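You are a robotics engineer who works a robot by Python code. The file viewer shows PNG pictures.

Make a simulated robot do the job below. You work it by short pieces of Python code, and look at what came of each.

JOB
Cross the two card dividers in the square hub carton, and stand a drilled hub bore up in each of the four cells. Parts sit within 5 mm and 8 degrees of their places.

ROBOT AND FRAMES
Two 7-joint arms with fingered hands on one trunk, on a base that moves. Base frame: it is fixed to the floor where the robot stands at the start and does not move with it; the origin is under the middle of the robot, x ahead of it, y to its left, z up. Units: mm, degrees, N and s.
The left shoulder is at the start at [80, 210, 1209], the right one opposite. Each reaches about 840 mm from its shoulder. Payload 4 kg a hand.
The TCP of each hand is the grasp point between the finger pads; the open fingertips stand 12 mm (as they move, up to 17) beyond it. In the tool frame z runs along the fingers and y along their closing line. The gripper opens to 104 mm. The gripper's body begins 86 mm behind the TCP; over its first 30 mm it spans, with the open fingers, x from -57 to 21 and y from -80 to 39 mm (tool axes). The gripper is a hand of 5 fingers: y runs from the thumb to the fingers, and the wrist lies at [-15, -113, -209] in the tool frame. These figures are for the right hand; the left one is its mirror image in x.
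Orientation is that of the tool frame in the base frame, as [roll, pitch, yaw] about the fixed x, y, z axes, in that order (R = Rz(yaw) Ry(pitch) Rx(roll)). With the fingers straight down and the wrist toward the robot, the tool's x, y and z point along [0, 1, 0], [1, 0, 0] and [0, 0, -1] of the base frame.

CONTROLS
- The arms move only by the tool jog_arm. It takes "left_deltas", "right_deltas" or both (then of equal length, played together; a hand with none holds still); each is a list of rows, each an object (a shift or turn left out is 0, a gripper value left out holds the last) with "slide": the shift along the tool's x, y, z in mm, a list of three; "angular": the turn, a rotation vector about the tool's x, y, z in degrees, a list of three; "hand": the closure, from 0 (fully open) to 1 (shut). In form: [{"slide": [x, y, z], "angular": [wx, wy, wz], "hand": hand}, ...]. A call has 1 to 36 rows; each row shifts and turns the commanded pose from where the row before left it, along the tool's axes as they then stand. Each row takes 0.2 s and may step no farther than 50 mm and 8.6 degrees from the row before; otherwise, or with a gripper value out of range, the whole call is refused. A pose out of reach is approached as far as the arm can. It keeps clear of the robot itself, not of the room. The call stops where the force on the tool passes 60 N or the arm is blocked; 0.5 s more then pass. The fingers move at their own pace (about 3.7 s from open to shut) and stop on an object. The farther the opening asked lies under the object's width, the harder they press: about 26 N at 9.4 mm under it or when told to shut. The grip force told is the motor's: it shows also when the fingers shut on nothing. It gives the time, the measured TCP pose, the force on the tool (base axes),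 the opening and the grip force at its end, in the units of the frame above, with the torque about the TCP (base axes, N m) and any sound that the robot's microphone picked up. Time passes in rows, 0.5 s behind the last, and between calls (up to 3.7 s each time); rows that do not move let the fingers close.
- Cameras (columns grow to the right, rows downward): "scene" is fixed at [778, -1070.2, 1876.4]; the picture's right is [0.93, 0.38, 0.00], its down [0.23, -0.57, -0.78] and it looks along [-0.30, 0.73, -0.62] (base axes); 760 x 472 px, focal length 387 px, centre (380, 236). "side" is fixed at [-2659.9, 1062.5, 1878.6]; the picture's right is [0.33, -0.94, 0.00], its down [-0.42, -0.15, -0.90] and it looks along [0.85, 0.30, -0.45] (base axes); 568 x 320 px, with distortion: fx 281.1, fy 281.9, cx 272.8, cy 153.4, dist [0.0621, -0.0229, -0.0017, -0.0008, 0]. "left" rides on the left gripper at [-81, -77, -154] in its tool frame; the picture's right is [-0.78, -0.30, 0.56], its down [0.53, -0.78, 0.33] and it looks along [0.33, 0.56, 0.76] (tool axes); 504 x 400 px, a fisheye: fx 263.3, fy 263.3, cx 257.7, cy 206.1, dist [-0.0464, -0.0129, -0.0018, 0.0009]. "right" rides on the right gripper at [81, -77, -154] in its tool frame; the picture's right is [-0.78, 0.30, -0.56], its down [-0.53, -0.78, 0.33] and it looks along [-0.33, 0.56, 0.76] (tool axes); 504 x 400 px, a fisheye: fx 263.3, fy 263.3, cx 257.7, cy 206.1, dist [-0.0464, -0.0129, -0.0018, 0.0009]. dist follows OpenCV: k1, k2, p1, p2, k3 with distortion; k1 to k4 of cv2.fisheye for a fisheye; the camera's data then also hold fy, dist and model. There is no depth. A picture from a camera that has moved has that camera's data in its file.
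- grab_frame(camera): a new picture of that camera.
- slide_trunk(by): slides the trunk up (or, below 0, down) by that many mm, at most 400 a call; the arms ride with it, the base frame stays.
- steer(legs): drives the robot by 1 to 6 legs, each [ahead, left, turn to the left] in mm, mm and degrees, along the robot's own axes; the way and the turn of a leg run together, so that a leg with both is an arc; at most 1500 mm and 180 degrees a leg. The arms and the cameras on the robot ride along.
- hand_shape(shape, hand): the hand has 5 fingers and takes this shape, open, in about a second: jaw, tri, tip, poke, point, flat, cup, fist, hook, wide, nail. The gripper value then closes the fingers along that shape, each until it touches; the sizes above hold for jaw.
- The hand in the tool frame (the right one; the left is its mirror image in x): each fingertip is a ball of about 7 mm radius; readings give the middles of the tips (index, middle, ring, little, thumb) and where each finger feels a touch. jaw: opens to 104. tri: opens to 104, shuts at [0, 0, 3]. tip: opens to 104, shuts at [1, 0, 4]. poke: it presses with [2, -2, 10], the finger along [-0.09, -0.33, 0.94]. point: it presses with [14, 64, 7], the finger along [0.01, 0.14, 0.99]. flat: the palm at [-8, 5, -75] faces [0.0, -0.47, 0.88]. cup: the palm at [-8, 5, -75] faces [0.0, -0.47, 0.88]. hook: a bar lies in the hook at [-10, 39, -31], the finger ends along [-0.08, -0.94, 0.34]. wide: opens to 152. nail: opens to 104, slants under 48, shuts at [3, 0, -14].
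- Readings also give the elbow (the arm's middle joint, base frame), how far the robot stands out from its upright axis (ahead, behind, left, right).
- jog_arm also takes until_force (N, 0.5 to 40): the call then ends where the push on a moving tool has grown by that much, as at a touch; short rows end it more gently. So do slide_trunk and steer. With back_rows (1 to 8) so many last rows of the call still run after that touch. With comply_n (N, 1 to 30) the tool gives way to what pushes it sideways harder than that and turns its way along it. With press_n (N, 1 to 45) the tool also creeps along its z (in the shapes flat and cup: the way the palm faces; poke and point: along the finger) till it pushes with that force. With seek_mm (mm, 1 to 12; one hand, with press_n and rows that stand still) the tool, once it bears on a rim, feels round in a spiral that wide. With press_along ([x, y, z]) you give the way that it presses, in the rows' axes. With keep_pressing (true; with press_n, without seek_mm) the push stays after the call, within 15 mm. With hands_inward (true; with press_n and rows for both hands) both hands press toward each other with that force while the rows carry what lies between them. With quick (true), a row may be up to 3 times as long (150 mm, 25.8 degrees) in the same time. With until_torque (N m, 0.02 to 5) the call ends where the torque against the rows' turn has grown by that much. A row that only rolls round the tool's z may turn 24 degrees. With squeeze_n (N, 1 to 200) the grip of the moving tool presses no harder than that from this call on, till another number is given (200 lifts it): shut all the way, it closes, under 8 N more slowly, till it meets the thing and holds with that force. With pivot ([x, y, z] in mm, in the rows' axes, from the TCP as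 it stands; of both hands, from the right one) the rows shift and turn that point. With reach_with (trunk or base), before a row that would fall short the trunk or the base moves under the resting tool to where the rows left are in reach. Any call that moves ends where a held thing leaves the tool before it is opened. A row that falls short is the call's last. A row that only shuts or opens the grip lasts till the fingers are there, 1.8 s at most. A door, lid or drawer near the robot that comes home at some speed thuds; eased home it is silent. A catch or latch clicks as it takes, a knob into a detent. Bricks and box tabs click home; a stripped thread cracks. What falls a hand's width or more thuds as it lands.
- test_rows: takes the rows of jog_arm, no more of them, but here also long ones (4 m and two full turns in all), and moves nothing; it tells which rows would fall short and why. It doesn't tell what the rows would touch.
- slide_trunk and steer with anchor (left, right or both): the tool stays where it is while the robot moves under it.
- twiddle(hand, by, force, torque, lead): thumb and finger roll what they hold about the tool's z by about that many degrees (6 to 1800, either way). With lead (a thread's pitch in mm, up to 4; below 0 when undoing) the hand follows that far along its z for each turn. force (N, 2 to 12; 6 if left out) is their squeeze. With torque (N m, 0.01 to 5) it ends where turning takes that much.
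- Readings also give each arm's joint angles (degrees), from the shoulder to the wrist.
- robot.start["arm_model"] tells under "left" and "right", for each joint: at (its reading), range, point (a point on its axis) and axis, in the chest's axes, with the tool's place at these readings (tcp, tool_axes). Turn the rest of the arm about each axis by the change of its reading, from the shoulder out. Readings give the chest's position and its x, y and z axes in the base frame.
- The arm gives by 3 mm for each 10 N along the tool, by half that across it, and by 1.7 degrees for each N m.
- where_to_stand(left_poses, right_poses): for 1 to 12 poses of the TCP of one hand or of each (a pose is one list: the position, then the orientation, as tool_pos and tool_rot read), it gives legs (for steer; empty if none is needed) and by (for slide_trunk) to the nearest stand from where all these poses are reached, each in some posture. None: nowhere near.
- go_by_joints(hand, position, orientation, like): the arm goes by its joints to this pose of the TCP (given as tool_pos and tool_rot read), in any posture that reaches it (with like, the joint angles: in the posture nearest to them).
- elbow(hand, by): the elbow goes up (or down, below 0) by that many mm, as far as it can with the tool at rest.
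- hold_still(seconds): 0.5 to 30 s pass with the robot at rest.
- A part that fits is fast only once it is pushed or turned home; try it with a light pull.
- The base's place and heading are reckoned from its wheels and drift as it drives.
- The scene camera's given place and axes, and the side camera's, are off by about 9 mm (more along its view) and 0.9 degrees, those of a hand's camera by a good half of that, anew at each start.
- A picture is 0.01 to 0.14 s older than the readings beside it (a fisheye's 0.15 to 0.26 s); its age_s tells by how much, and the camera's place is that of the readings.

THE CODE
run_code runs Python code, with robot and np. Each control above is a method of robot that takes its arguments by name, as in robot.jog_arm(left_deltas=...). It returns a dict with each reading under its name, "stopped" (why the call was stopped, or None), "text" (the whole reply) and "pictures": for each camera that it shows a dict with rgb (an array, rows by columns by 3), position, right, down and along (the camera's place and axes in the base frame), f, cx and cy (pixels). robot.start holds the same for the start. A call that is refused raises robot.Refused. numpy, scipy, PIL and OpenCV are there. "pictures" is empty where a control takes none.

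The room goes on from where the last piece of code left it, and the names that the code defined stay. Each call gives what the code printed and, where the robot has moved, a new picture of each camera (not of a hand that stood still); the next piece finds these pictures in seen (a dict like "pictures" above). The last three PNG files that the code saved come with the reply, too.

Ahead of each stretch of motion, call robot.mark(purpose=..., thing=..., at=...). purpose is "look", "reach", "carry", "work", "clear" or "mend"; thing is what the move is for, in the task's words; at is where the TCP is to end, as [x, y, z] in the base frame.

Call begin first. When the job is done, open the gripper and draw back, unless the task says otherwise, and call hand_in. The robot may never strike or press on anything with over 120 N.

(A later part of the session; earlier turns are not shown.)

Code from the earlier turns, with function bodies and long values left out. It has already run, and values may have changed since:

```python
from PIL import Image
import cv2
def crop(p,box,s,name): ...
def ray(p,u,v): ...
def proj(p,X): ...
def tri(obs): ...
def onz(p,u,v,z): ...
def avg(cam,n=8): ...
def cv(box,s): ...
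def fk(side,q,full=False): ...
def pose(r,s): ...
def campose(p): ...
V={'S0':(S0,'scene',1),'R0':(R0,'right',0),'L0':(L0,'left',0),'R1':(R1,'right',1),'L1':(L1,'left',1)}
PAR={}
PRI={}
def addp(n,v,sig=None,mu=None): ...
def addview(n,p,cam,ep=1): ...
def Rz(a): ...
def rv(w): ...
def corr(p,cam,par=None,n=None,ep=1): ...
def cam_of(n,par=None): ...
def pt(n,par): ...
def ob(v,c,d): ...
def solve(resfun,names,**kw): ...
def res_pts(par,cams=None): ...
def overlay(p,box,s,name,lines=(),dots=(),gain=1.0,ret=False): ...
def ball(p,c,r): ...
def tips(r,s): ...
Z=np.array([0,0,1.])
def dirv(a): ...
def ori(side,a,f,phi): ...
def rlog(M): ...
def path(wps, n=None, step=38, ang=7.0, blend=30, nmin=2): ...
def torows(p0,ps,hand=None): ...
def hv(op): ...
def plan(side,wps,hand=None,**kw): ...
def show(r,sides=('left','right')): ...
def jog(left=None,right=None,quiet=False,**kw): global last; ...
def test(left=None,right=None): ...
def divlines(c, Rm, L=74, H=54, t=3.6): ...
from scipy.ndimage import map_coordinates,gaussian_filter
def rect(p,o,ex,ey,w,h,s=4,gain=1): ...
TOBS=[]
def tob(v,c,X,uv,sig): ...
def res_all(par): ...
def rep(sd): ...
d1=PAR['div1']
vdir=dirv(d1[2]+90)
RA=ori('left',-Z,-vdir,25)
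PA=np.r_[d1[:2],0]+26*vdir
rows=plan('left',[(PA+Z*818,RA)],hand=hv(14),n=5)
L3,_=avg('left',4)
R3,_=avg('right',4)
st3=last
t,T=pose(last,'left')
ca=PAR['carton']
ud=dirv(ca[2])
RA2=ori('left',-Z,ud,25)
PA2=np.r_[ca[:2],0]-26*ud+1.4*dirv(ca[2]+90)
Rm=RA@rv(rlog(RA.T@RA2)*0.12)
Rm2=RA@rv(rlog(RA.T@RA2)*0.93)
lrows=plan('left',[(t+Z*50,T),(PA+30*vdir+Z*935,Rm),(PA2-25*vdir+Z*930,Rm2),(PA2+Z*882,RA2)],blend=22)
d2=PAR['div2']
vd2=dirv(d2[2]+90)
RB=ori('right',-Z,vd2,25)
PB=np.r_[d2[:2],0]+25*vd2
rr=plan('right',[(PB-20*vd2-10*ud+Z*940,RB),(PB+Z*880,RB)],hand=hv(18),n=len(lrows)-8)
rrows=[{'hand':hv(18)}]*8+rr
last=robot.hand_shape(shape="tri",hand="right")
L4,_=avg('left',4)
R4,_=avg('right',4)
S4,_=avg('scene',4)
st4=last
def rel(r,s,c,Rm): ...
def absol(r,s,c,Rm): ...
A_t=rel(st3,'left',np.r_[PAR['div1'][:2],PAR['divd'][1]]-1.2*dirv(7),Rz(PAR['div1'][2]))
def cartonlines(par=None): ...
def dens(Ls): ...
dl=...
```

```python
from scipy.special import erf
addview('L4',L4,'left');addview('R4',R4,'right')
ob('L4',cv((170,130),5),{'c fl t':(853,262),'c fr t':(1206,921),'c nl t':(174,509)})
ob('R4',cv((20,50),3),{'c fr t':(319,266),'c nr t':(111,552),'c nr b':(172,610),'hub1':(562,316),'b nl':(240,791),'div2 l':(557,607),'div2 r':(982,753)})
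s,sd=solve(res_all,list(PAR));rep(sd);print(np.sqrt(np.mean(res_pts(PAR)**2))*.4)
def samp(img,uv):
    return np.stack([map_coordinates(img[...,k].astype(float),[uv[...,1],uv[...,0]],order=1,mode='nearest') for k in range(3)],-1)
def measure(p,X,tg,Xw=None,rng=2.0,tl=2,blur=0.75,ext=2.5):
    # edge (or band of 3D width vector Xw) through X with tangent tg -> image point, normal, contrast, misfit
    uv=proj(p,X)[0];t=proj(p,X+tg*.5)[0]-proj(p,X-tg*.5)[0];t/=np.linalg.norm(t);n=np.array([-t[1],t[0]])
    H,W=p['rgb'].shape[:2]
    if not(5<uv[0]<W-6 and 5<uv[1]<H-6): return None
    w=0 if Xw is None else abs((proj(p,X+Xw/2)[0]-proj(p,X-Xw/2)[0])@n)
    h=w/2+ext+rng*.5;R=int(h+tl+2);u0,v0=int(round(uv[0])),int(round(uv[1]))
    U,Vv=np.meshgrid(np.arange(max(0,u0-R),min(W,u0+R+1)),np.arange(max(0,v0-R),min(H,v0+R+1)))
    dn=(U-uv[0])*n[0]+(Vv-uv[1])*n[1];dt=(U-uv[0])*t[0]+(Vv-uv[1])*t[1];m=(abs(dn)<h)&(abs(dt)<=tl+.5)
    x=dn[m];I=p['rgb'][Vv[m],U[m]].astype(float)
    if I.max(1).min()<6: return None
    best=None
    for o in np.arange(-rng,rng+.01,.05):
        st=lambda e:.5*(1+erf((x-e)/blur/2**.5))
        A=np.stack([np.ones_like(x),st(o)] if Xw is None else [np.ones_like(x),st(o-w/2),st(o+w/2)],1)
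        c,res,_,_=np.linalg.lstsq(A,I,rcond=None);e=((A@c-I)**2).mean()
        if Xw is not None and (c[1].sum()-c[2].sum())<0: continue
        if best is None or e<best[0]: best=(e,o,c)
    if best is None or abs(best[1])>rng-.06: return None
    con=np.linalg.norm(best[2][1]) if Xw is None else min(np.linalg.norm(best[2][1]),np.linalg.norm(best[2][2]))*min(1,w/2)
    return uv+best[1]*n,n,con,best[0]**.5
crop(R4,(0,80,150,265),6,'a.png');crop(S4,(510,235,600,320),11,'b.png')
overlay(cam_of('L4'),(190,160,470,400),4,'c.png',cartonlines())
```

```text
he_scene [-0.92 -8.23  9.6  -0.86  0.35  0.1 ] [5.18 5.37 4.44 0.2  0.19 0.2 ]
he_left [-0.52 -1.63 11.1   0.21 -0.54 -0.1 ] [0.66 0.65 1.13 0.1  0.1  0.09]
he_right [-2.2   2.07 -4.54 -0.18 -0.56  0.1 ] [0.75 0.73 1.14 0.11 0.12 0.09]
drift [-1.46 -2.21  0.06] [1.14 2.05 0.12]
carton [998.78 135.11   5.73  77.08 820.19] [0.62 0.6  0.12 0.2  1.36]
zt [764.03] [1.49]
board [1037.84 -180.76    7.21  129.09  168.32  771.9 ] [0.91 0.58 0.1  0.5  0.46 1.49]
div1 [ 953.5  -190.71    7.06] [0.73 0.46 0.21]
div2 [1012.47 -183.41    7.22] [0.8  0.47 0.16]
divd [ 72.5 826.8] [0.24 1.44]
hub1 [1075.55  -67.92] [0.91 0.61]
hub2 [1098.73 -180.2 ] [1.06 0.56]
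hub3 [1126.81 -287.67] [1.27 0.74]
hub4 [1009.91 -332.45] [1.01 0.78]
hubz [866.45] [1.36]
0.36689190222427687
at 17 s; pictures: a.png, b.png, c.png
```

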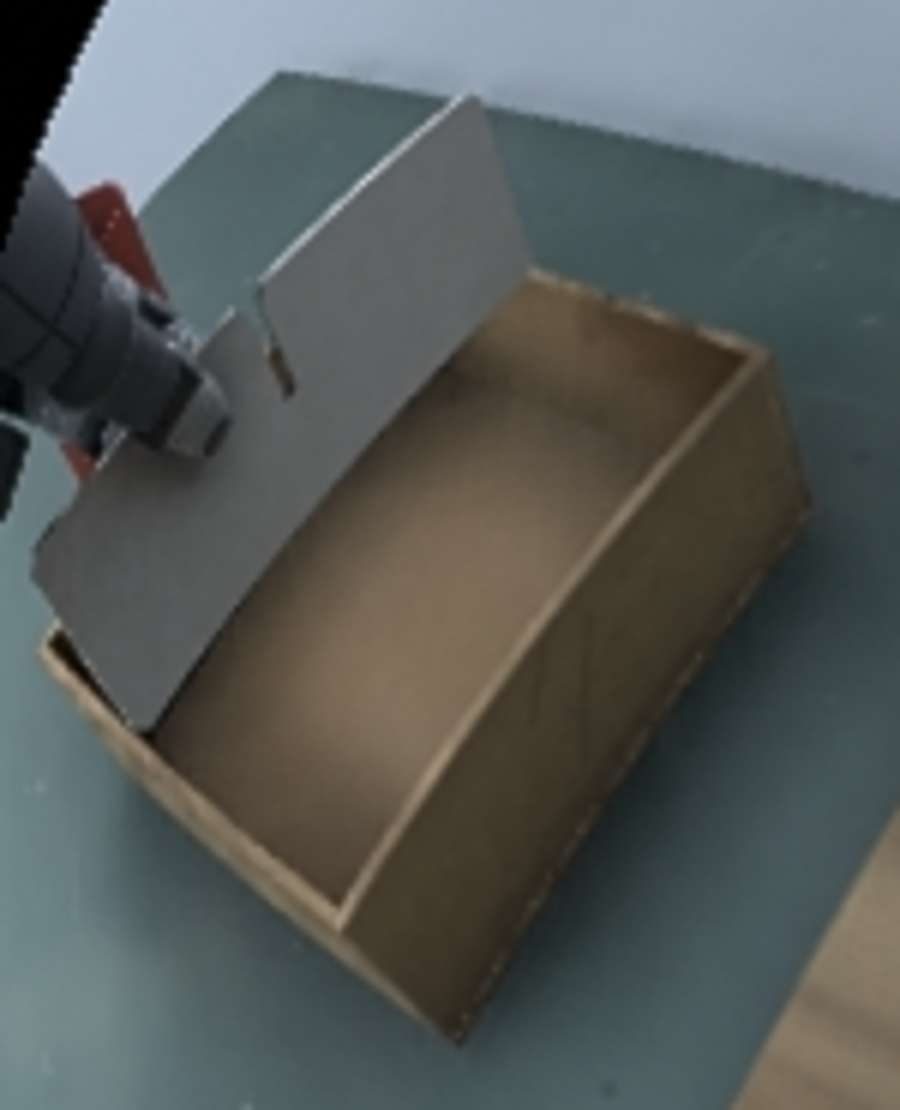

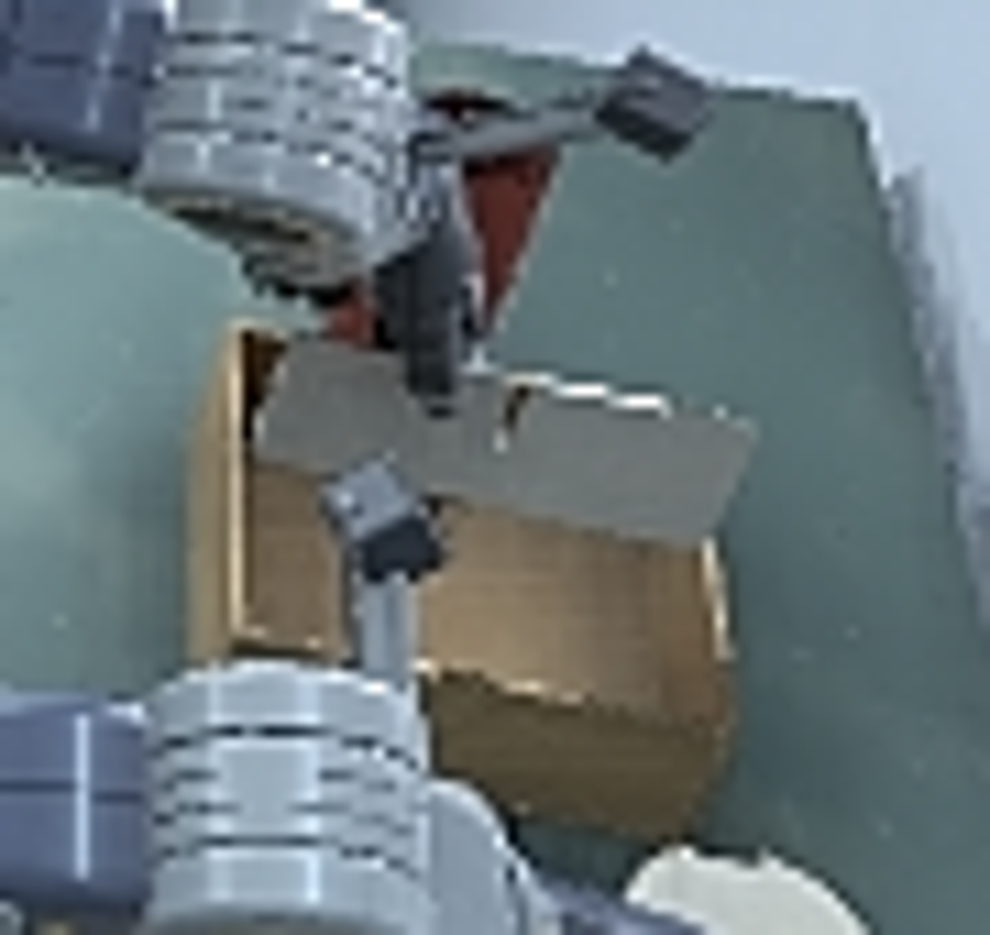

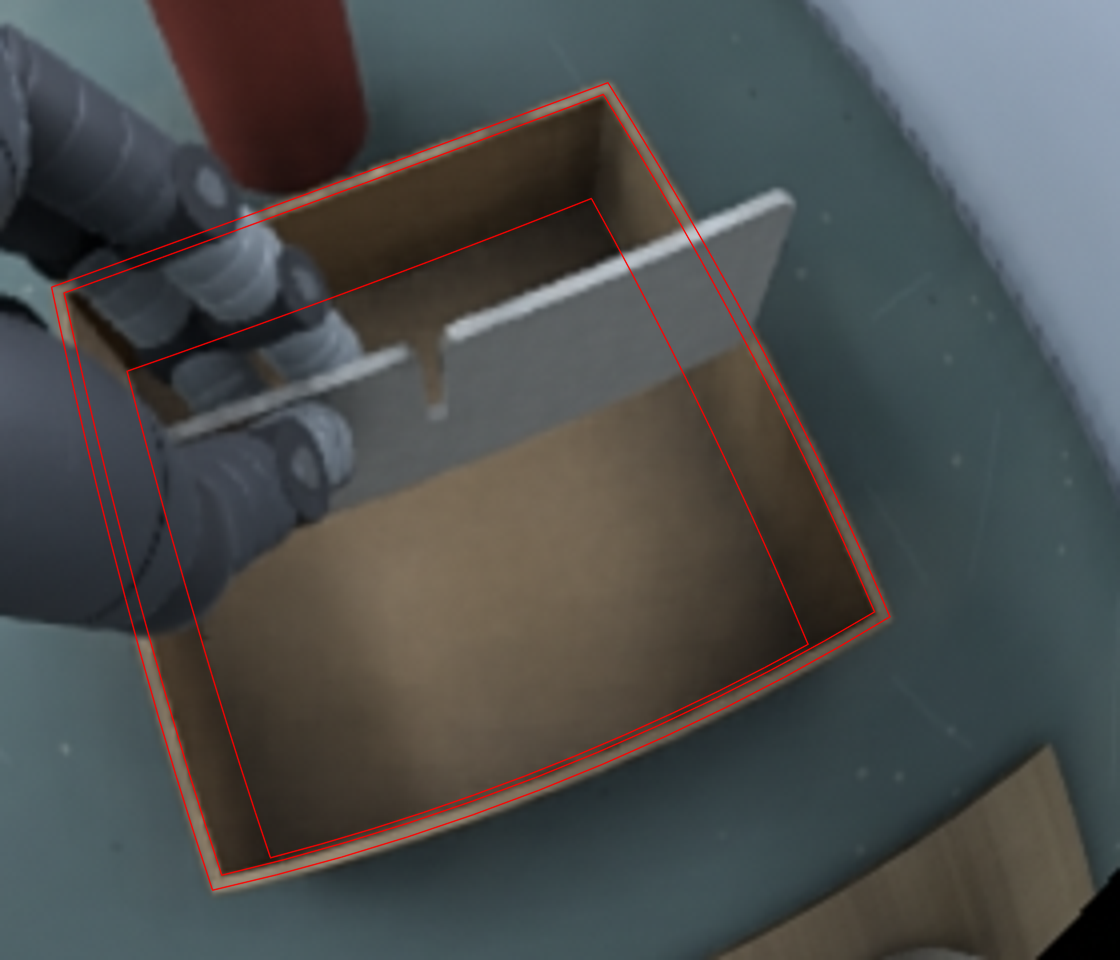

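```python
for k in ('he_left','he_right'): PRI[k]=(np.zeros(6),np.array([4,4,8,.5,.5,.5]))
ob('L4',cv((190,160),4),{'c nr t':(218,884),'b fl':(1048,743)})
ob('R4',cv((0,80),6),{'c nl t':(44,648),'c fr b':(813,513)})
addp('cardd',[74,54.5],[2,2]);TH=3.0
CARD0={}
def card_init(n,c,Rm): CARD0[n]=(np.array(c),np.array(Rm));addp(n,[0]*6,[8,8,8,10,10,10])
def card(n,par=None):
    par=par or PAR;c,Rm=CARD0[n];x=par[n];return c+Rm@x[:3],Rm@rv(x[3:])
card_init('A4',*absol(st4,'left',*A_t))
def cardpt(n,loc,par):
    c,Rm=card(n,par);L,H=par['cardd'];loc=np.atleast_2d(loc)
    return c+np.stack([loc[:,0],loc[:,1]*L+loc[:,3],loc[:,2]*H+loc[:,4]],1)@Rm.T
CP=[('L4',cv((170,130),5)(1081,393),(0,-1,0,1.5,0)),('L4',cv((170,130),5)(635,580),(0,0,0,0,0)),('L4',cv((170,130),5)(1040,572),(-1.5,-1,-1,.7,.7)),
('R4',cv((0,80),6)(466,96),(0,-1,0,1.5,0)),('R4',cv((0,80),6)(246,297),(0,0,0,0,0)),('R4',cv((0,80),6)(533,268),(-1.5,-1,-1,.7,.7)),('R4',cv((0,80),6)(146,736),(-1.5,1,-1,.7,.7)),('R4',cv((0,80),6)(32,568),(0,1,0,-.7,-.7))]
cams={n:cam_of(n) for n in V}
s,sd=solve(lambda par:np.concatenate([(proj(cams[v],cardpt('A4',l,par))[0]-uv)/.6 for v,uv,l in CP]),['A4']);rep(sd);print(s.fun[:16]*.6)
def card_edges(v,n,skip=lambda uv,loc:False,rng=1.8,mincon=10):
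    p=cam_of(v);c,Rm=card(n);cl_=Rm.T@(p['position']-c);sn=np.sign(cl_[0]);L,H=PAR['cardd'];out=[]
    up_is_top=Rm[2,2]>0
    S=[]
    for f in np.arange(-.9,.91,.075):
        if abs(f)>.11: S.append(((f,0),1,cl_[2]>0))
        S.append(((f,-1),1,cl_[2]<-H))
    for g in np.arange(-.85,-.1,.1):
        S.append(((1,g),2,cl_[1]>L));S.append(((-1,g),2,cl_[1]<-L))
    for (f,g),ax,vis in S:
        loc=((-sn if vis else sn)*TH/2,f,g,0,0);Xw=None
        if ax==1 and vis and (Rm[2,2]*(1 if g==0 else -1))>.5: loc=(0,f,g,0,0);Xw=Rm[:,0]*TH
        X=cardpt(n,loc,PAR)[0]
        if skip(proj(p,X)[0],loc): continue
        m=measure(p,X,Rm[:,ax],Xw,rng=rng)
        if m and m[2]>mincon and m[3]<m[2]*.2: out.append((loc,m[0],m[1]))
    return (v,lambda par,l=np.array([o[0] for o in out]):cardpt(n,l,par),np.array([o[1] for o in out]),np.array([o[2] for o in out]))
def rimpt(n,l,par):
    c=par[n];b=par['carton'];return np.c_[l*b[3],np.zeros(len(l))]@Rz(c[2]).T+[c[0],c[1],b[4]]
def rim_edges(v,n='carton',skip=lambda uv,loc:False,rng=1.8,mincon=14):
    p=cam_of(v);Q=Rz(PAR[n][2]);out=[]
    for f in np.arange(-.88,.89,.11):
        for loc,ax in (((f,1),0),((f,-1),0),((1,f),1),((-1,f),1)):
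            X=rimpt(n,np.array([loc]),PAR)[0]
            if skip(proj(p,X)[0],loc): continue
            m=measure(p,X,Q[:,ax],Q[:,1-ax]*3,rng=rng)
            if m and m[2]>mincon and m[3]<m[2]*.2:
                col=samp(p['rgb'],m[0][None])[0]
                if col[0]>col[2]+12: out.append((loc,m[0],m[1]))
    return (v,lambda par,l=np.array([o[0] for o in out]):rimpt(n,l,par),np.array([o[1] for o in out]),np.array([o[2] for o in out]))
def eres(E,par,cams): return ((proj(cams[E[0]],E[1](par))-E[2])*E[3]).sum(1)
def rob(r,s=.3): x=r/s;return np.sign(x)*np.sqrt(2*np.log1p(x*x/2))*.6
for it in range(2):
    ER=[rim_edges(v) for v in ('L0','R0','L1','R1','L4','R4')]
    EA=[card_edges('L4','A4',lambda uv,l:uv[0]<284),card_edges('R4','A4',lambda uv,l:l[2]==0 and l[1]>0)]
    EE=ER+EA
    def res_full(par):
        cams={n:cam_of(n,par) for n in V}
        return np.concatenate([res_pts(par,cams)*.8]+[(proj(cams[v],X)[0]-uv)/sg for v,X,uv,sg in TOBS]+[rob(eres(E,par,cams)) for E in EE])
    s,sd=solve(res_full,list(PAR))
rep(sd);cams={n:cam_of(n) for n in V}
print([(E[0],len(E[2]),round(float(np.median(abs(eres(E,PAR,cams)))),2)) for E in EE])
print({n:PAR[n] for n in PAR if n[:2]=='n_'})
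def inC(c,Rm,n='carton'):
    k=PAR[n];Q=Rz(k[2]);return Q.T@(c-[k[0],k[1],0]),Q.T@Rm
c_,R_=inC(*card('A4'));print(c_,np.degrees(R_))
def cardl(n): return dens(divlines(*card(n),*PAR['cardd'],TH))
overlay(cam_of('L4'),(190,160,470,400),4,'a.png',cartonlines()+cardl('A4'))
overlay(cam_of('R4'),(0,80,150,265),6,'b.png',cartonlines()+cardl('A4'))
overlay(corr(S4,'scene'),(510,235,600,320),11,'c.png',cartonlines()+cardl('A4'))
```

```text
A4 [-0.18 -0.61 -1.76  0.36  4.43  0.36] [0.61 0.32 0.72 0.36 0.71 0.52]
[ 1.14 -0.38 -0.39 -0.48 -1.45  0.52  0.46 -1.02  0.23  0.51  0.19 -0.15  0.32  0.57  0.34  0.17]
he_scene [-0.2  -6.59  6.99 -0.81  0.29  0.07] [5.59 5.81 4.89 0.21 0.2  0.23]
he_left [-0.79 -2.22 11.83  0.12 -0.46 -0.12] [0.65 0.64 1.1  0.09 0.1  0.09]
he_right [-2.61  2.09 -3.94 -0.15 -0.51  0.06] [0.73 0.7  1.16 0.1  0.12 0.09]
drift [-1.54 -1.6   0.01] [1.1  2.06 0.12]
carton [999.08 135.26   5.75  77.53 819.59] [0.6  0.57 0.11 0.17 1.33]
zt [763.45] [1.48]
board [1038.57 -180.81    7.27  129.24  168.71  770.8 ] [0.84 0.59 0.11 0.41 0.49 1.5 ]
div1 [ 954.08 -190.81    7.12] [0.73 0.47 0.25]
div2 [1013.1  -183.43    7.28] [0.8  0.47 0.19]
divd [ 72.57 826.  ] [0.26 1.45]
hub1 [1076.13  -67.77] [0.94 0.63]
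hub2 [1099.48 -180.16] [1.12 0.57]
hub3 [1127.8  -287.74] [1.34 0.8 ]
hub4 [1010.87 -332.72] [1.02 0.85]
hubz [865.59] [1.37]
cardd [74.94 53.84] [0.38 0.47]
A4 [ 0.4  -1.29 -2.02  1.96  5.64  1.4 ] [0.63 0.74 1.34 0.41 0.37 0.36]
[('L0', 36, 0.1), ('R0', 46, 0.05), ('L1', 55, 0.06), ('R1', 47, 0.06), ('L4', 48, 0.11), ('R4', 37, 0.13), ('L4', 34, 0.07), ('R4', 46, 0.06)]
{'n_R0': array([ 0.06,  0.18, -0.21,  0.01, -0.02,  0.02]), 'n_L0': array([-0.21, -0.19,  0.02,  0.08, -0.07, -0.1 ]), 'n_R1': array([ 0.01, -0.14,  0.14,  0.02,  0.05, -0.04]), 'n_L1': array([ 0.29, -0.18, -0.04,  0.01,  0.08,  0.04]), 'n_L2': array([-0.11,  0.55,  0.05, -0.11, -0.03,  0.03]), 'n_R2': array([ 0.02,  0.24, -0.03, -0.02, -0.  , -0.02]), 'n_L3': array([ 0.14, -0.02, -0.01,  0.01,  0.02,  0.04]), 'n_L4': array([-0.11, -0.18,  0.01,  0.01, -0.01, -0.02]), 'n_R4': array([-0.12, -0.26,  0.09, -0.01, -0.04,  0.04])}
[ -0.38   0.32 885.72] [[ -1.5  -57.22   2.59]
 [ 56.98  -1.23   5.83]
 [ -5.77   2.73  56.94]]
at 17 s; pictures: a.png, b.png, c.png
```

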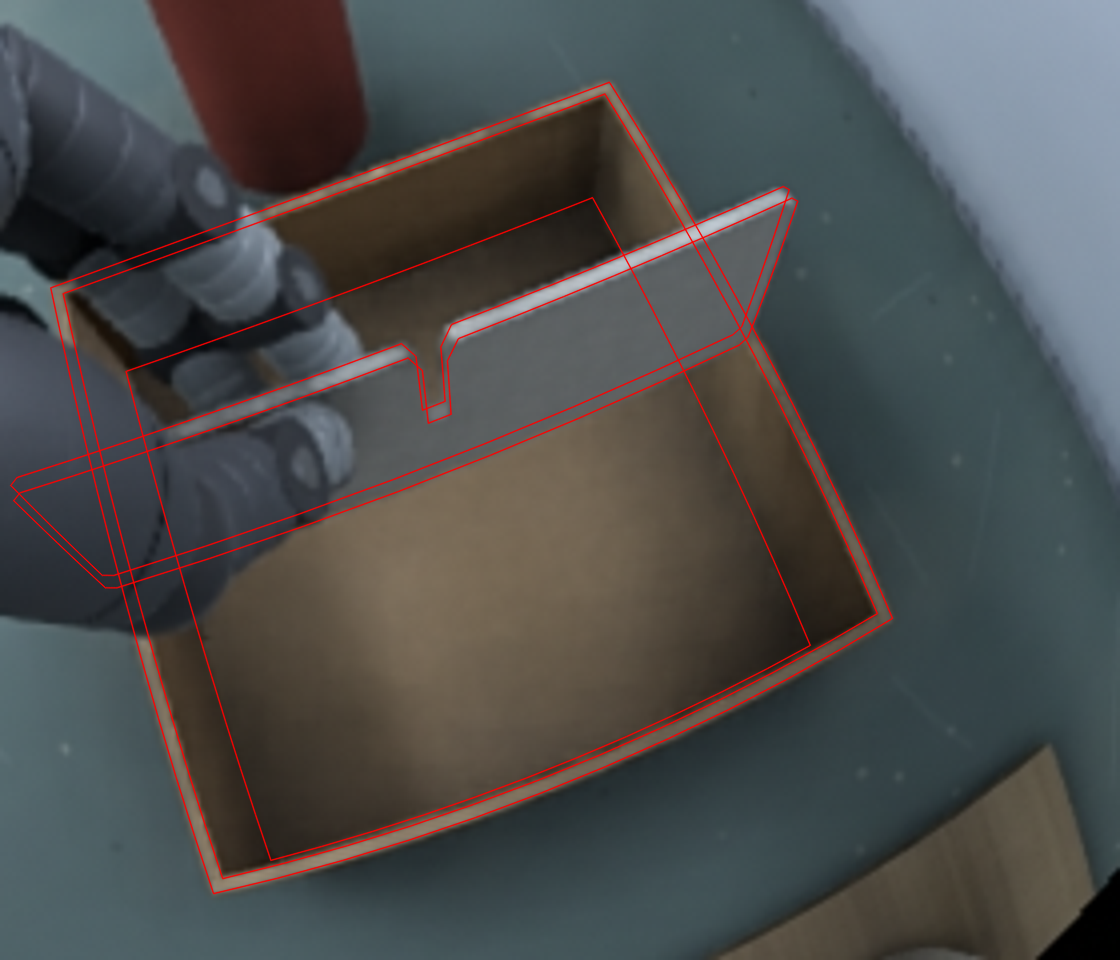

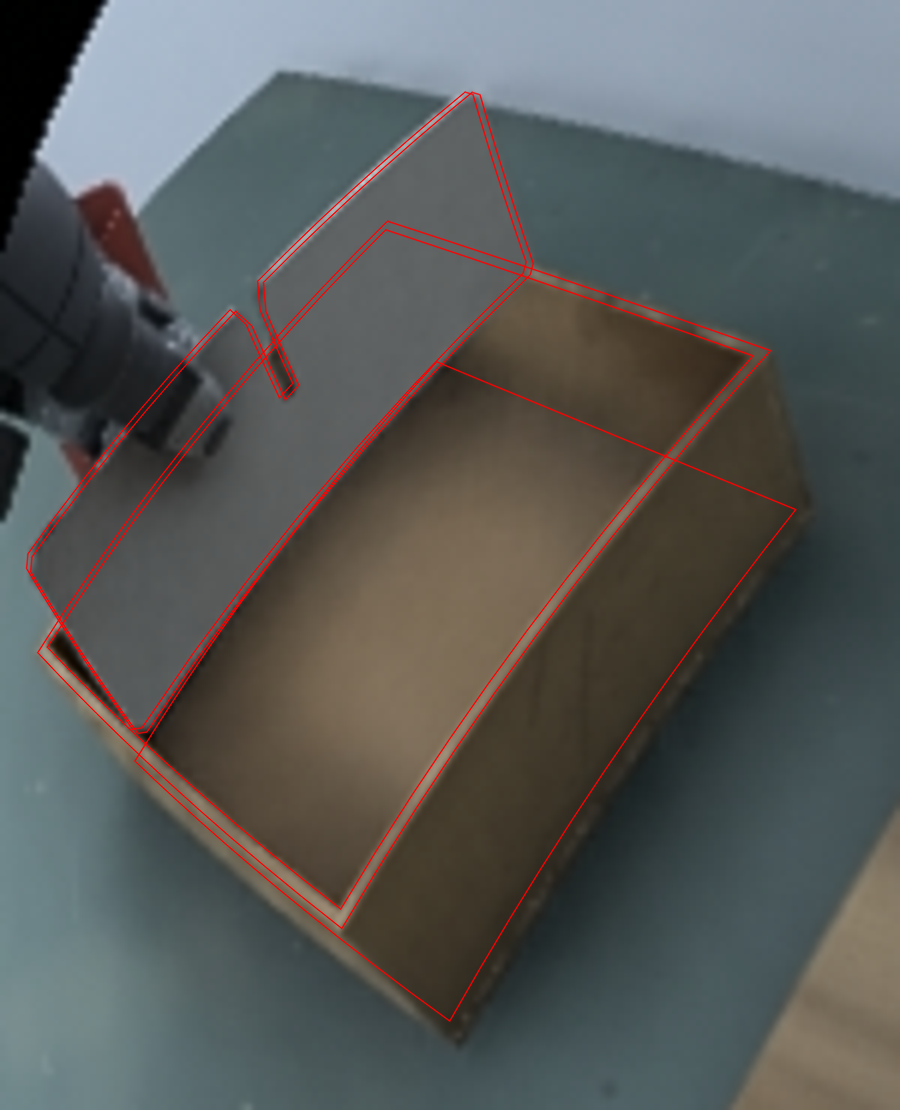

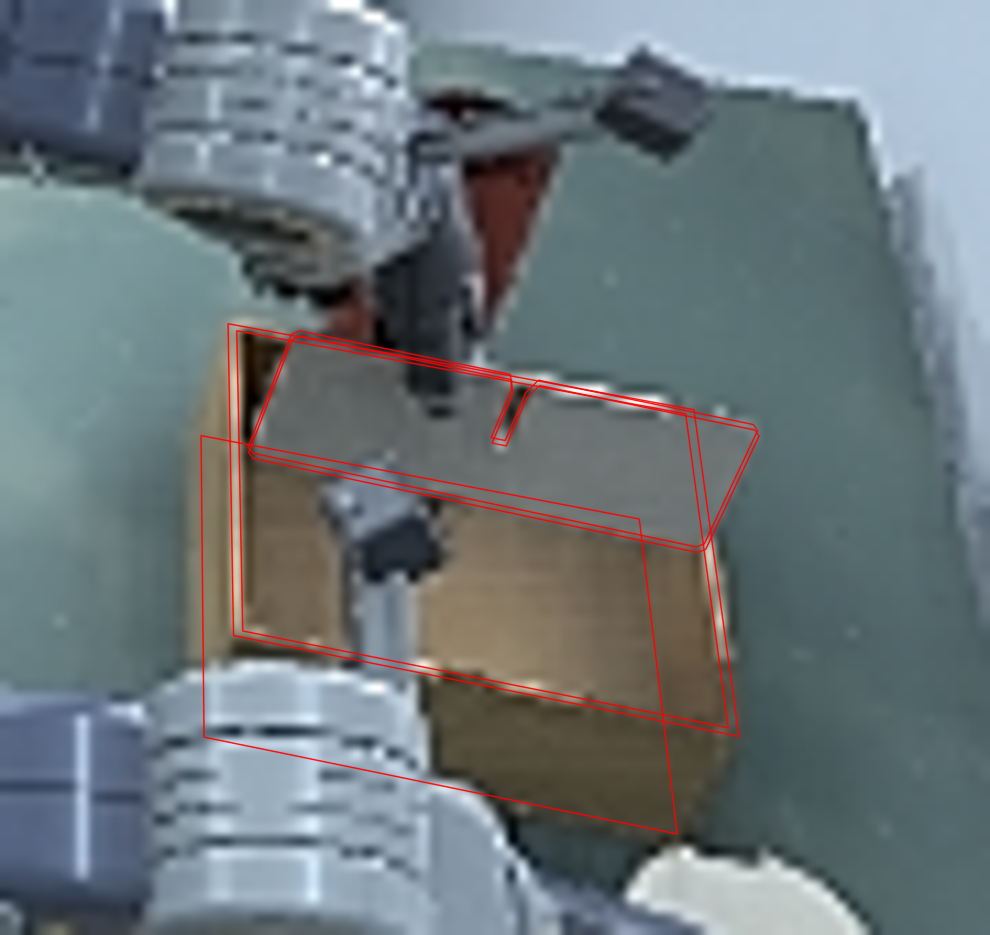

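```python
def cardview(n,cams,name,EAs=(),s=7):
    c,Rm=card(n);L,H=PAR['cardd'];ims=[]
    for v,p in cams:
        sn=np.sign(Rm[:,0]@(p['position']-c));o=c+Rm@[sn*TH/2,0,-H/2]
        im=rect(p,o,-Rm[:,1],Rm[:,2],170,70,s,1.3)
        f=lambda a,b:(int(round((85+a)*s-.5)),int(round((35-b)*s-.5)))
        for a in (-L,L,0):
            for b in np.arange(-34,34,3): cv2.line(im,f(a,b),f(a,b+1),(255,0,0),1)
        for b in (-H/2,H/2):
            for a in np.arange(-84,84,3): cv2.line(im,f(a,b),f(a+1,b),(255,0,0),1)
        for E in EAs:
            if E[0]==v:
                for uv in E[2]:
                    o_,d=ray(p,*uv);X=o_+d*((o-o_)@Rm[:,0])/(d@Rm[:,0])-o;cv2.circle(im,f(-X@Rm[:,1],X@Rm[:,2]),2,(0,255,0),-1)
        ims.append(im)
    Image.fromarray(np.vstack(ims)).save(name)
cardview('A4',[('L4',cam_of('L4')),('R4',cam_of('R4')),('S',corr(S4,'scene'))],'a.png',EA,6)
```

```text
at 17 s; pictures: a.png
```

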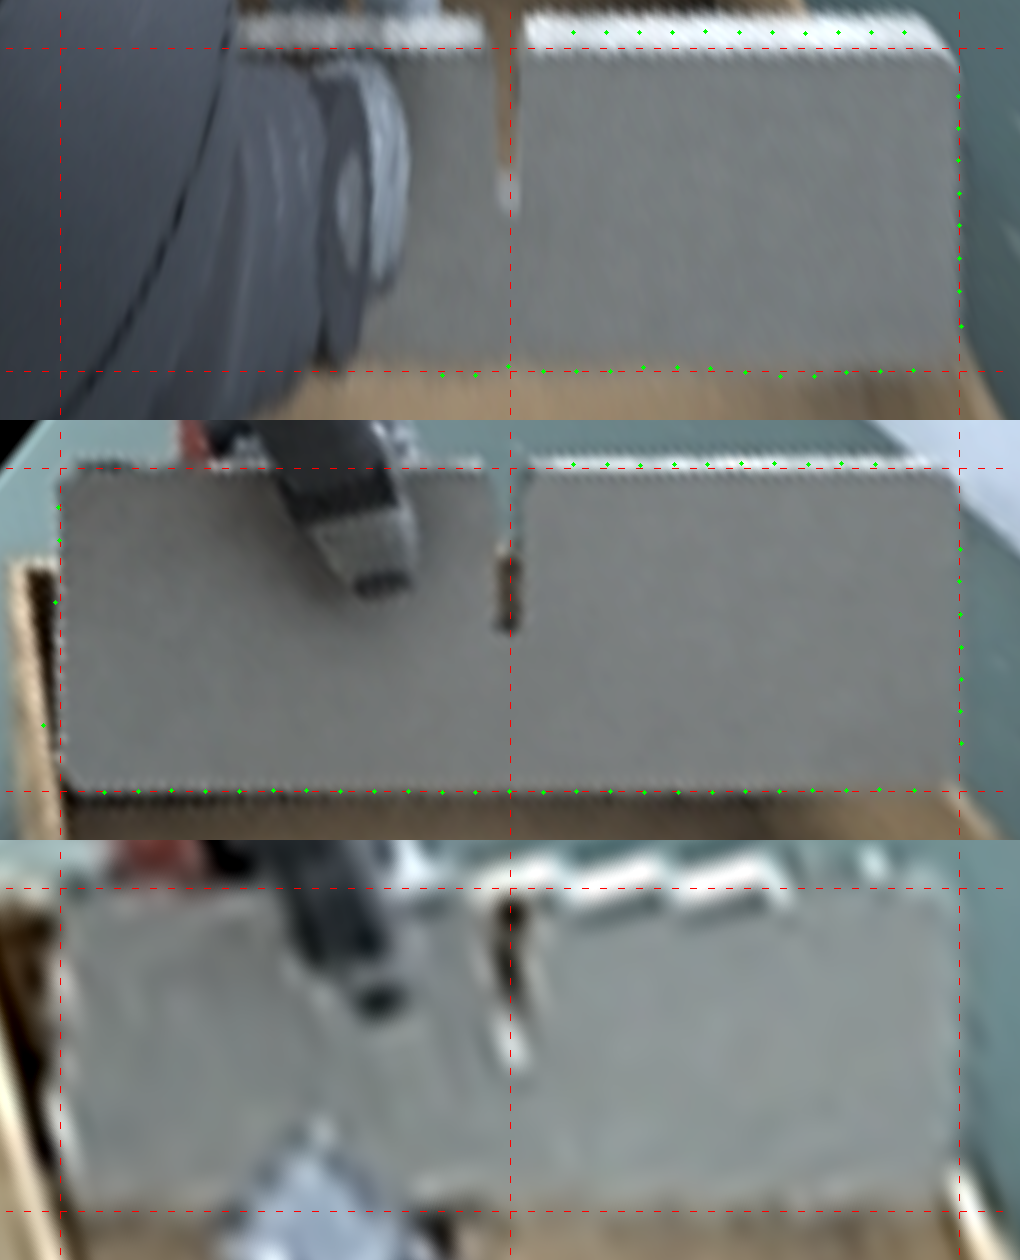

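```python
def tool_for(side,cur,tgt,r=None):
    c_t,R_t=rel(r or last,side,*cur);T=tgt[1]@R_t.T;return tgt[0]-T@c_t,T
ca=PAR['carton'];Hc=PAR['cardd'][1]
tg=tool_for('left',card('A4'),(np.r_[ca[:2],ca[4]+Hc+2.5],Rz(ca[2]+90)))
r=jog(left=plan('left',[tg],n=3))
def snap(k,cams=('left','right'),n=3):
    for c_ in cams:
        p,_=avg(c_,n);p.pop('ims');nm=c_[0].upper()+str(k);addview(nm,p,c_);ST[nm]=last
ST={}
snap(5,('left','right','scene'))
def fitcard(n,views,skips,cn='carton',move_carton=False,its=3,extra=(),sig=None):
    names=[n]+['n_'+v for v in views if 'n_'+v in PAR]+([cn] if move_carton else [])+list(extra)
    if sig is not None: PRI[n]=(np.zeros(6),np.array(sig,float))
    for it in range(its):
        EA=[card_edges(v,n,skips.get(v[0],lambda uv,l:False),rng=3 if it==0 else 1.8) for v in views]
        ER=[rim_edges(v,cn) for v in views] if cn else []
        EE=[E for E in EA+ER if len(E[2])]
        def f(par):
            cams={v:cam_of(v,par) for v in views}
            return np.concatenate([rob(eres(E,par,cams),.6 if it==0 else .3) for E in EE])
        s,sd=solve(f,names)
    cams={v:cam_of(v) for v in views}
    print([(E[0],len(E[2]),round(float(np.median(abs(eres(E,PAR,cams)))),2)) for E in EE])
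    for k in sd: print(k,PAR[k],sd[k])
    return EA
skA={'L':lambda uv,l:uv[0]<284,'R':lambda uv,l:l[2]==0 and l[1]>0}
card_init('A5',*absol(last,'left',*rel(st4,'left',*card('A4'))))
EA5=fitcard('A5',['L5','R5'],skA)
c_,R_=inC(*card('A5'));print(c_,np.degrees(R_))
cardview('A5',[(v,cam_of(v)) for v in ('L5','R5')],'a.png',EA5,6)
crop(V['R5'][0],(0,80,150,265),6,'b.png')
```

```text
t 18.7 stopped None
left_tool_pos: [973.2, 134.2, 869.4]
left_tool_rot: [173.4, 27.5, -178.3]
left_contact_force: [-0.1, -0.6, 0.7]
left_moment: [0.04, -0.01, 0.02]
left_opening: 1.1
left_gripper_force: 15.7
left_fingertips: [[-7.6, 5.5, 4.0], [9.2, 4.8, 3.0], [24.8, -4.0, -65.6], [36.6, -5.3, -71.6], [-1.7, -8.1, 2.3]]
left_touch: [[-9.3, 0.7, 4.7], [9.7, 0.2, 2.9], -, -, [-0.6, -1.9, 1.8]]
left_joint angles: [-19.2, 58.2, 0.4, 40.0, -48.8, -85.1, 112.1]
left_elbow: [578.8, 49.8, 975.3]
left joints allow a turn about the tool's z of: [200.0, -30.0]
chest position: [296.0, -120.7, 1148.7]
[('L5', 34, 0.05), ('R5', 45, 0.04), ('L5', 46, 0.15), ('R5', 34, 0.08)]
A5 [ 1.54  1.47 -0.58 -0.01  0.1  -0.29] [0.41 0.58 0.49 0.43 0.21 0.37]
n_L5 [-0.01 -0.02  0.91  0.01 -0.01  0.02] [0.26 0.26 0.21 0.06 0.06 0.06]
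n_R5 [-0.27 -0.17  0.12  0.   -0.03  0.01] [0.34 0.32 0.35 0.06 0.05 0.06]
[ -0.5    1.21 876.98] [[  0.24 -57.29  -0.44]
 [ 57.3    0.24   0.1 ]
 [ -0.1   -0.44  57.29]]
at 19 s; pictures: scene, left, side, a.png, b.png
```

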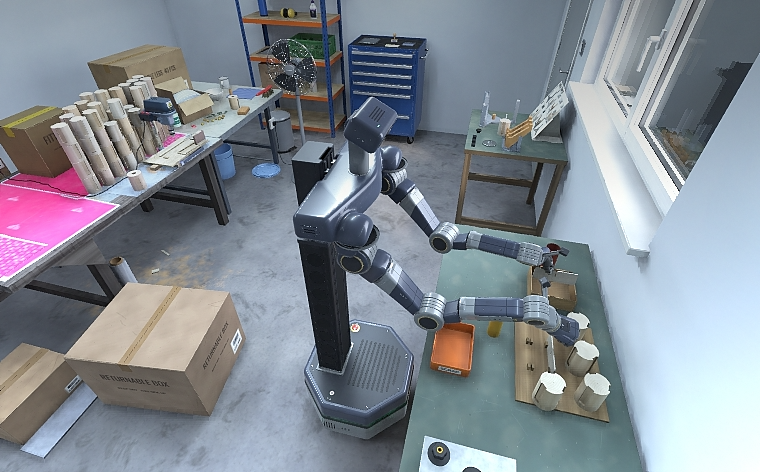

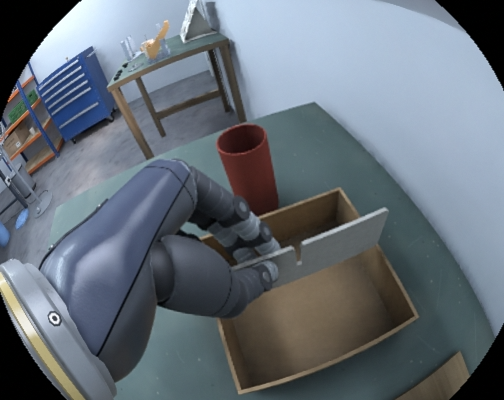

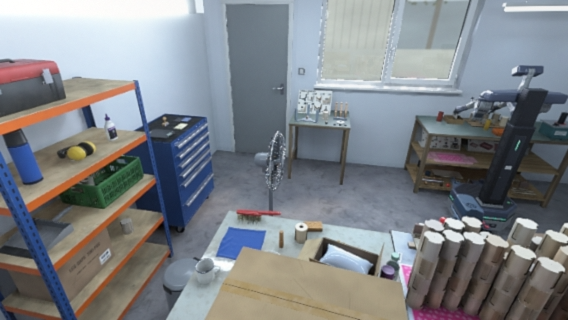

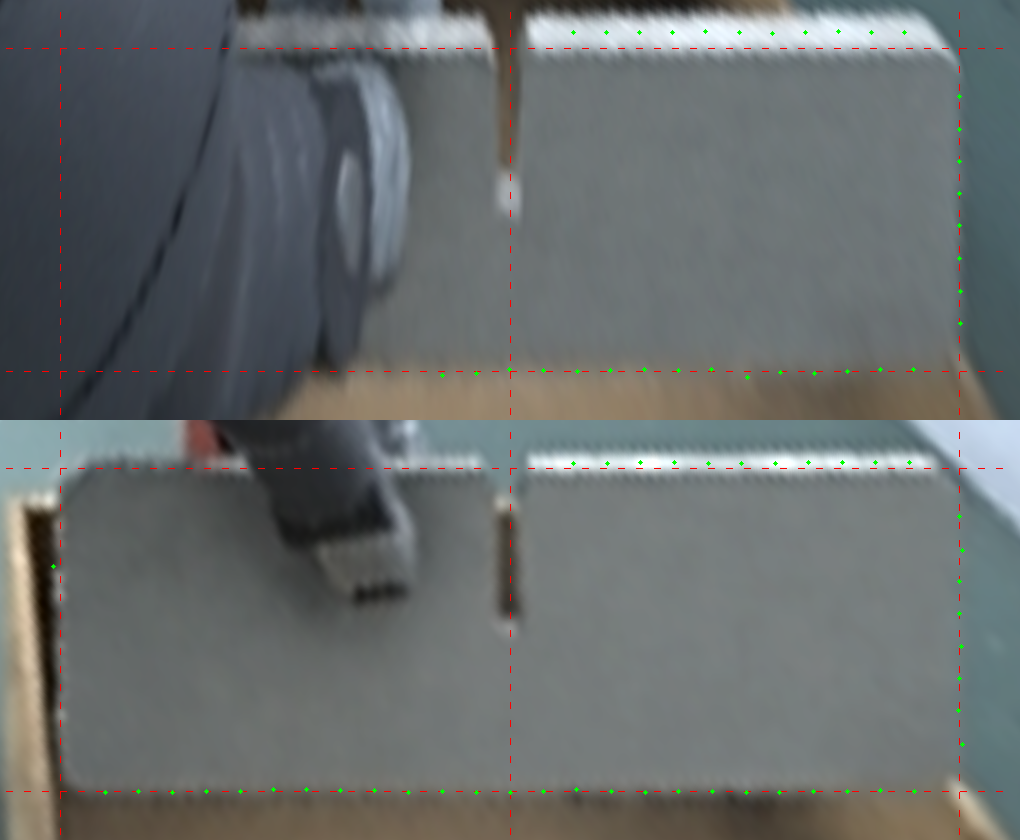

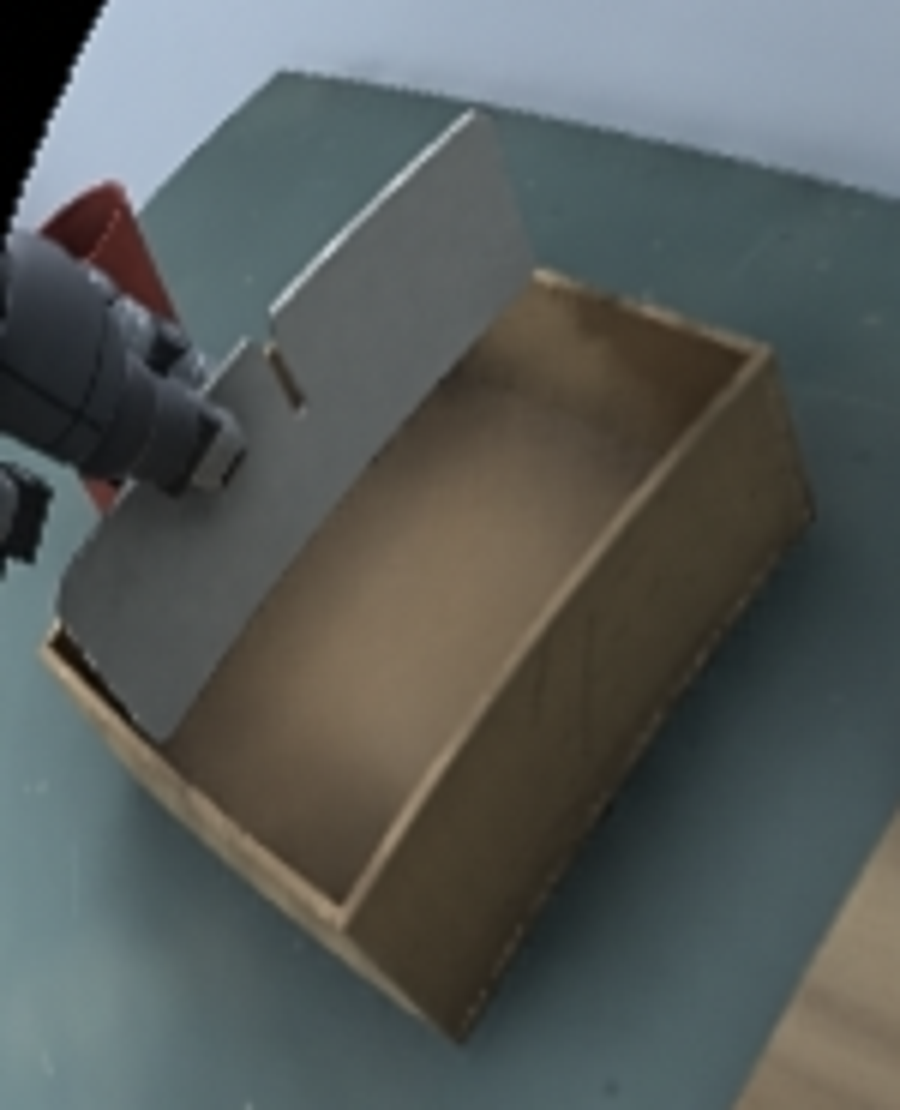

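```python
def wrows(side,ds,hand=None):
    T=pose(last,side)[1];o=[]
    for d in ds:
        row={'slide':[float(x) for x in T.T@np.array(d,float)]}
        if hand is not None: row['hand']=float(hand)
        o.append(row)
    return o
QC=Rz(PAR['carton'][2])
r=jog(left=wrows('left',[QC@[.3,-1.1,-2.5]]+[[0,0,-3]]*2+[[0,0,-5]]*8+[[0,0,-3],[0,0,-2]]),until_force=3)
snap(6)
c5,R5_=card('A5');card_init('A6',c5+pose(last,'left')[0]-pose(ST['L5'],'left')[0],R5_)
overlay(cam_of('L6'),(170,130,490,400),4,'a.png',cartonlines()+cardl('A6'))
overlay(cam_of('R6'),(0,80,150,265),6,'b.png',cardl('A6'))
```

```text
t 21.8 stopped None
left_tool_pos: [973.2, 134.1, 815.6]
left_tool_rot: [173.4, 27.4, -178.3]
left_contact_force: [0.0, 0.4, 0.5]
left_moment: [0.01, 0.0, 0.01]
left_opening: 0.1
left_gripper_force: 14.9
left_fingertips: [[-8.3, 4.3, 4.7], [9.2, 4.8, 3.0], [24.8, -4.0, -65.6], [36.6, -5.3, -71.6], [-1.7, -8.1, 2.3]]
left_touch: [[-9.3, 0.3, 3.9], [10.6, 0.1, 3.7], -, -, [-1.8, -2.8, 2.9]]
left_joint angles: [-19.2, 56.4, -0.1, 33.0, -49.3, -79.5, 119.0]
left_elbow: [574.4, 53.1, 965.3]
left joints allow a turn about the tool's z of: [200.0, -20.0]
chest position: [296.1, -120.7, 1148.7]
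at 22 s; pictures: scene, left, side, a.png, b.png
```

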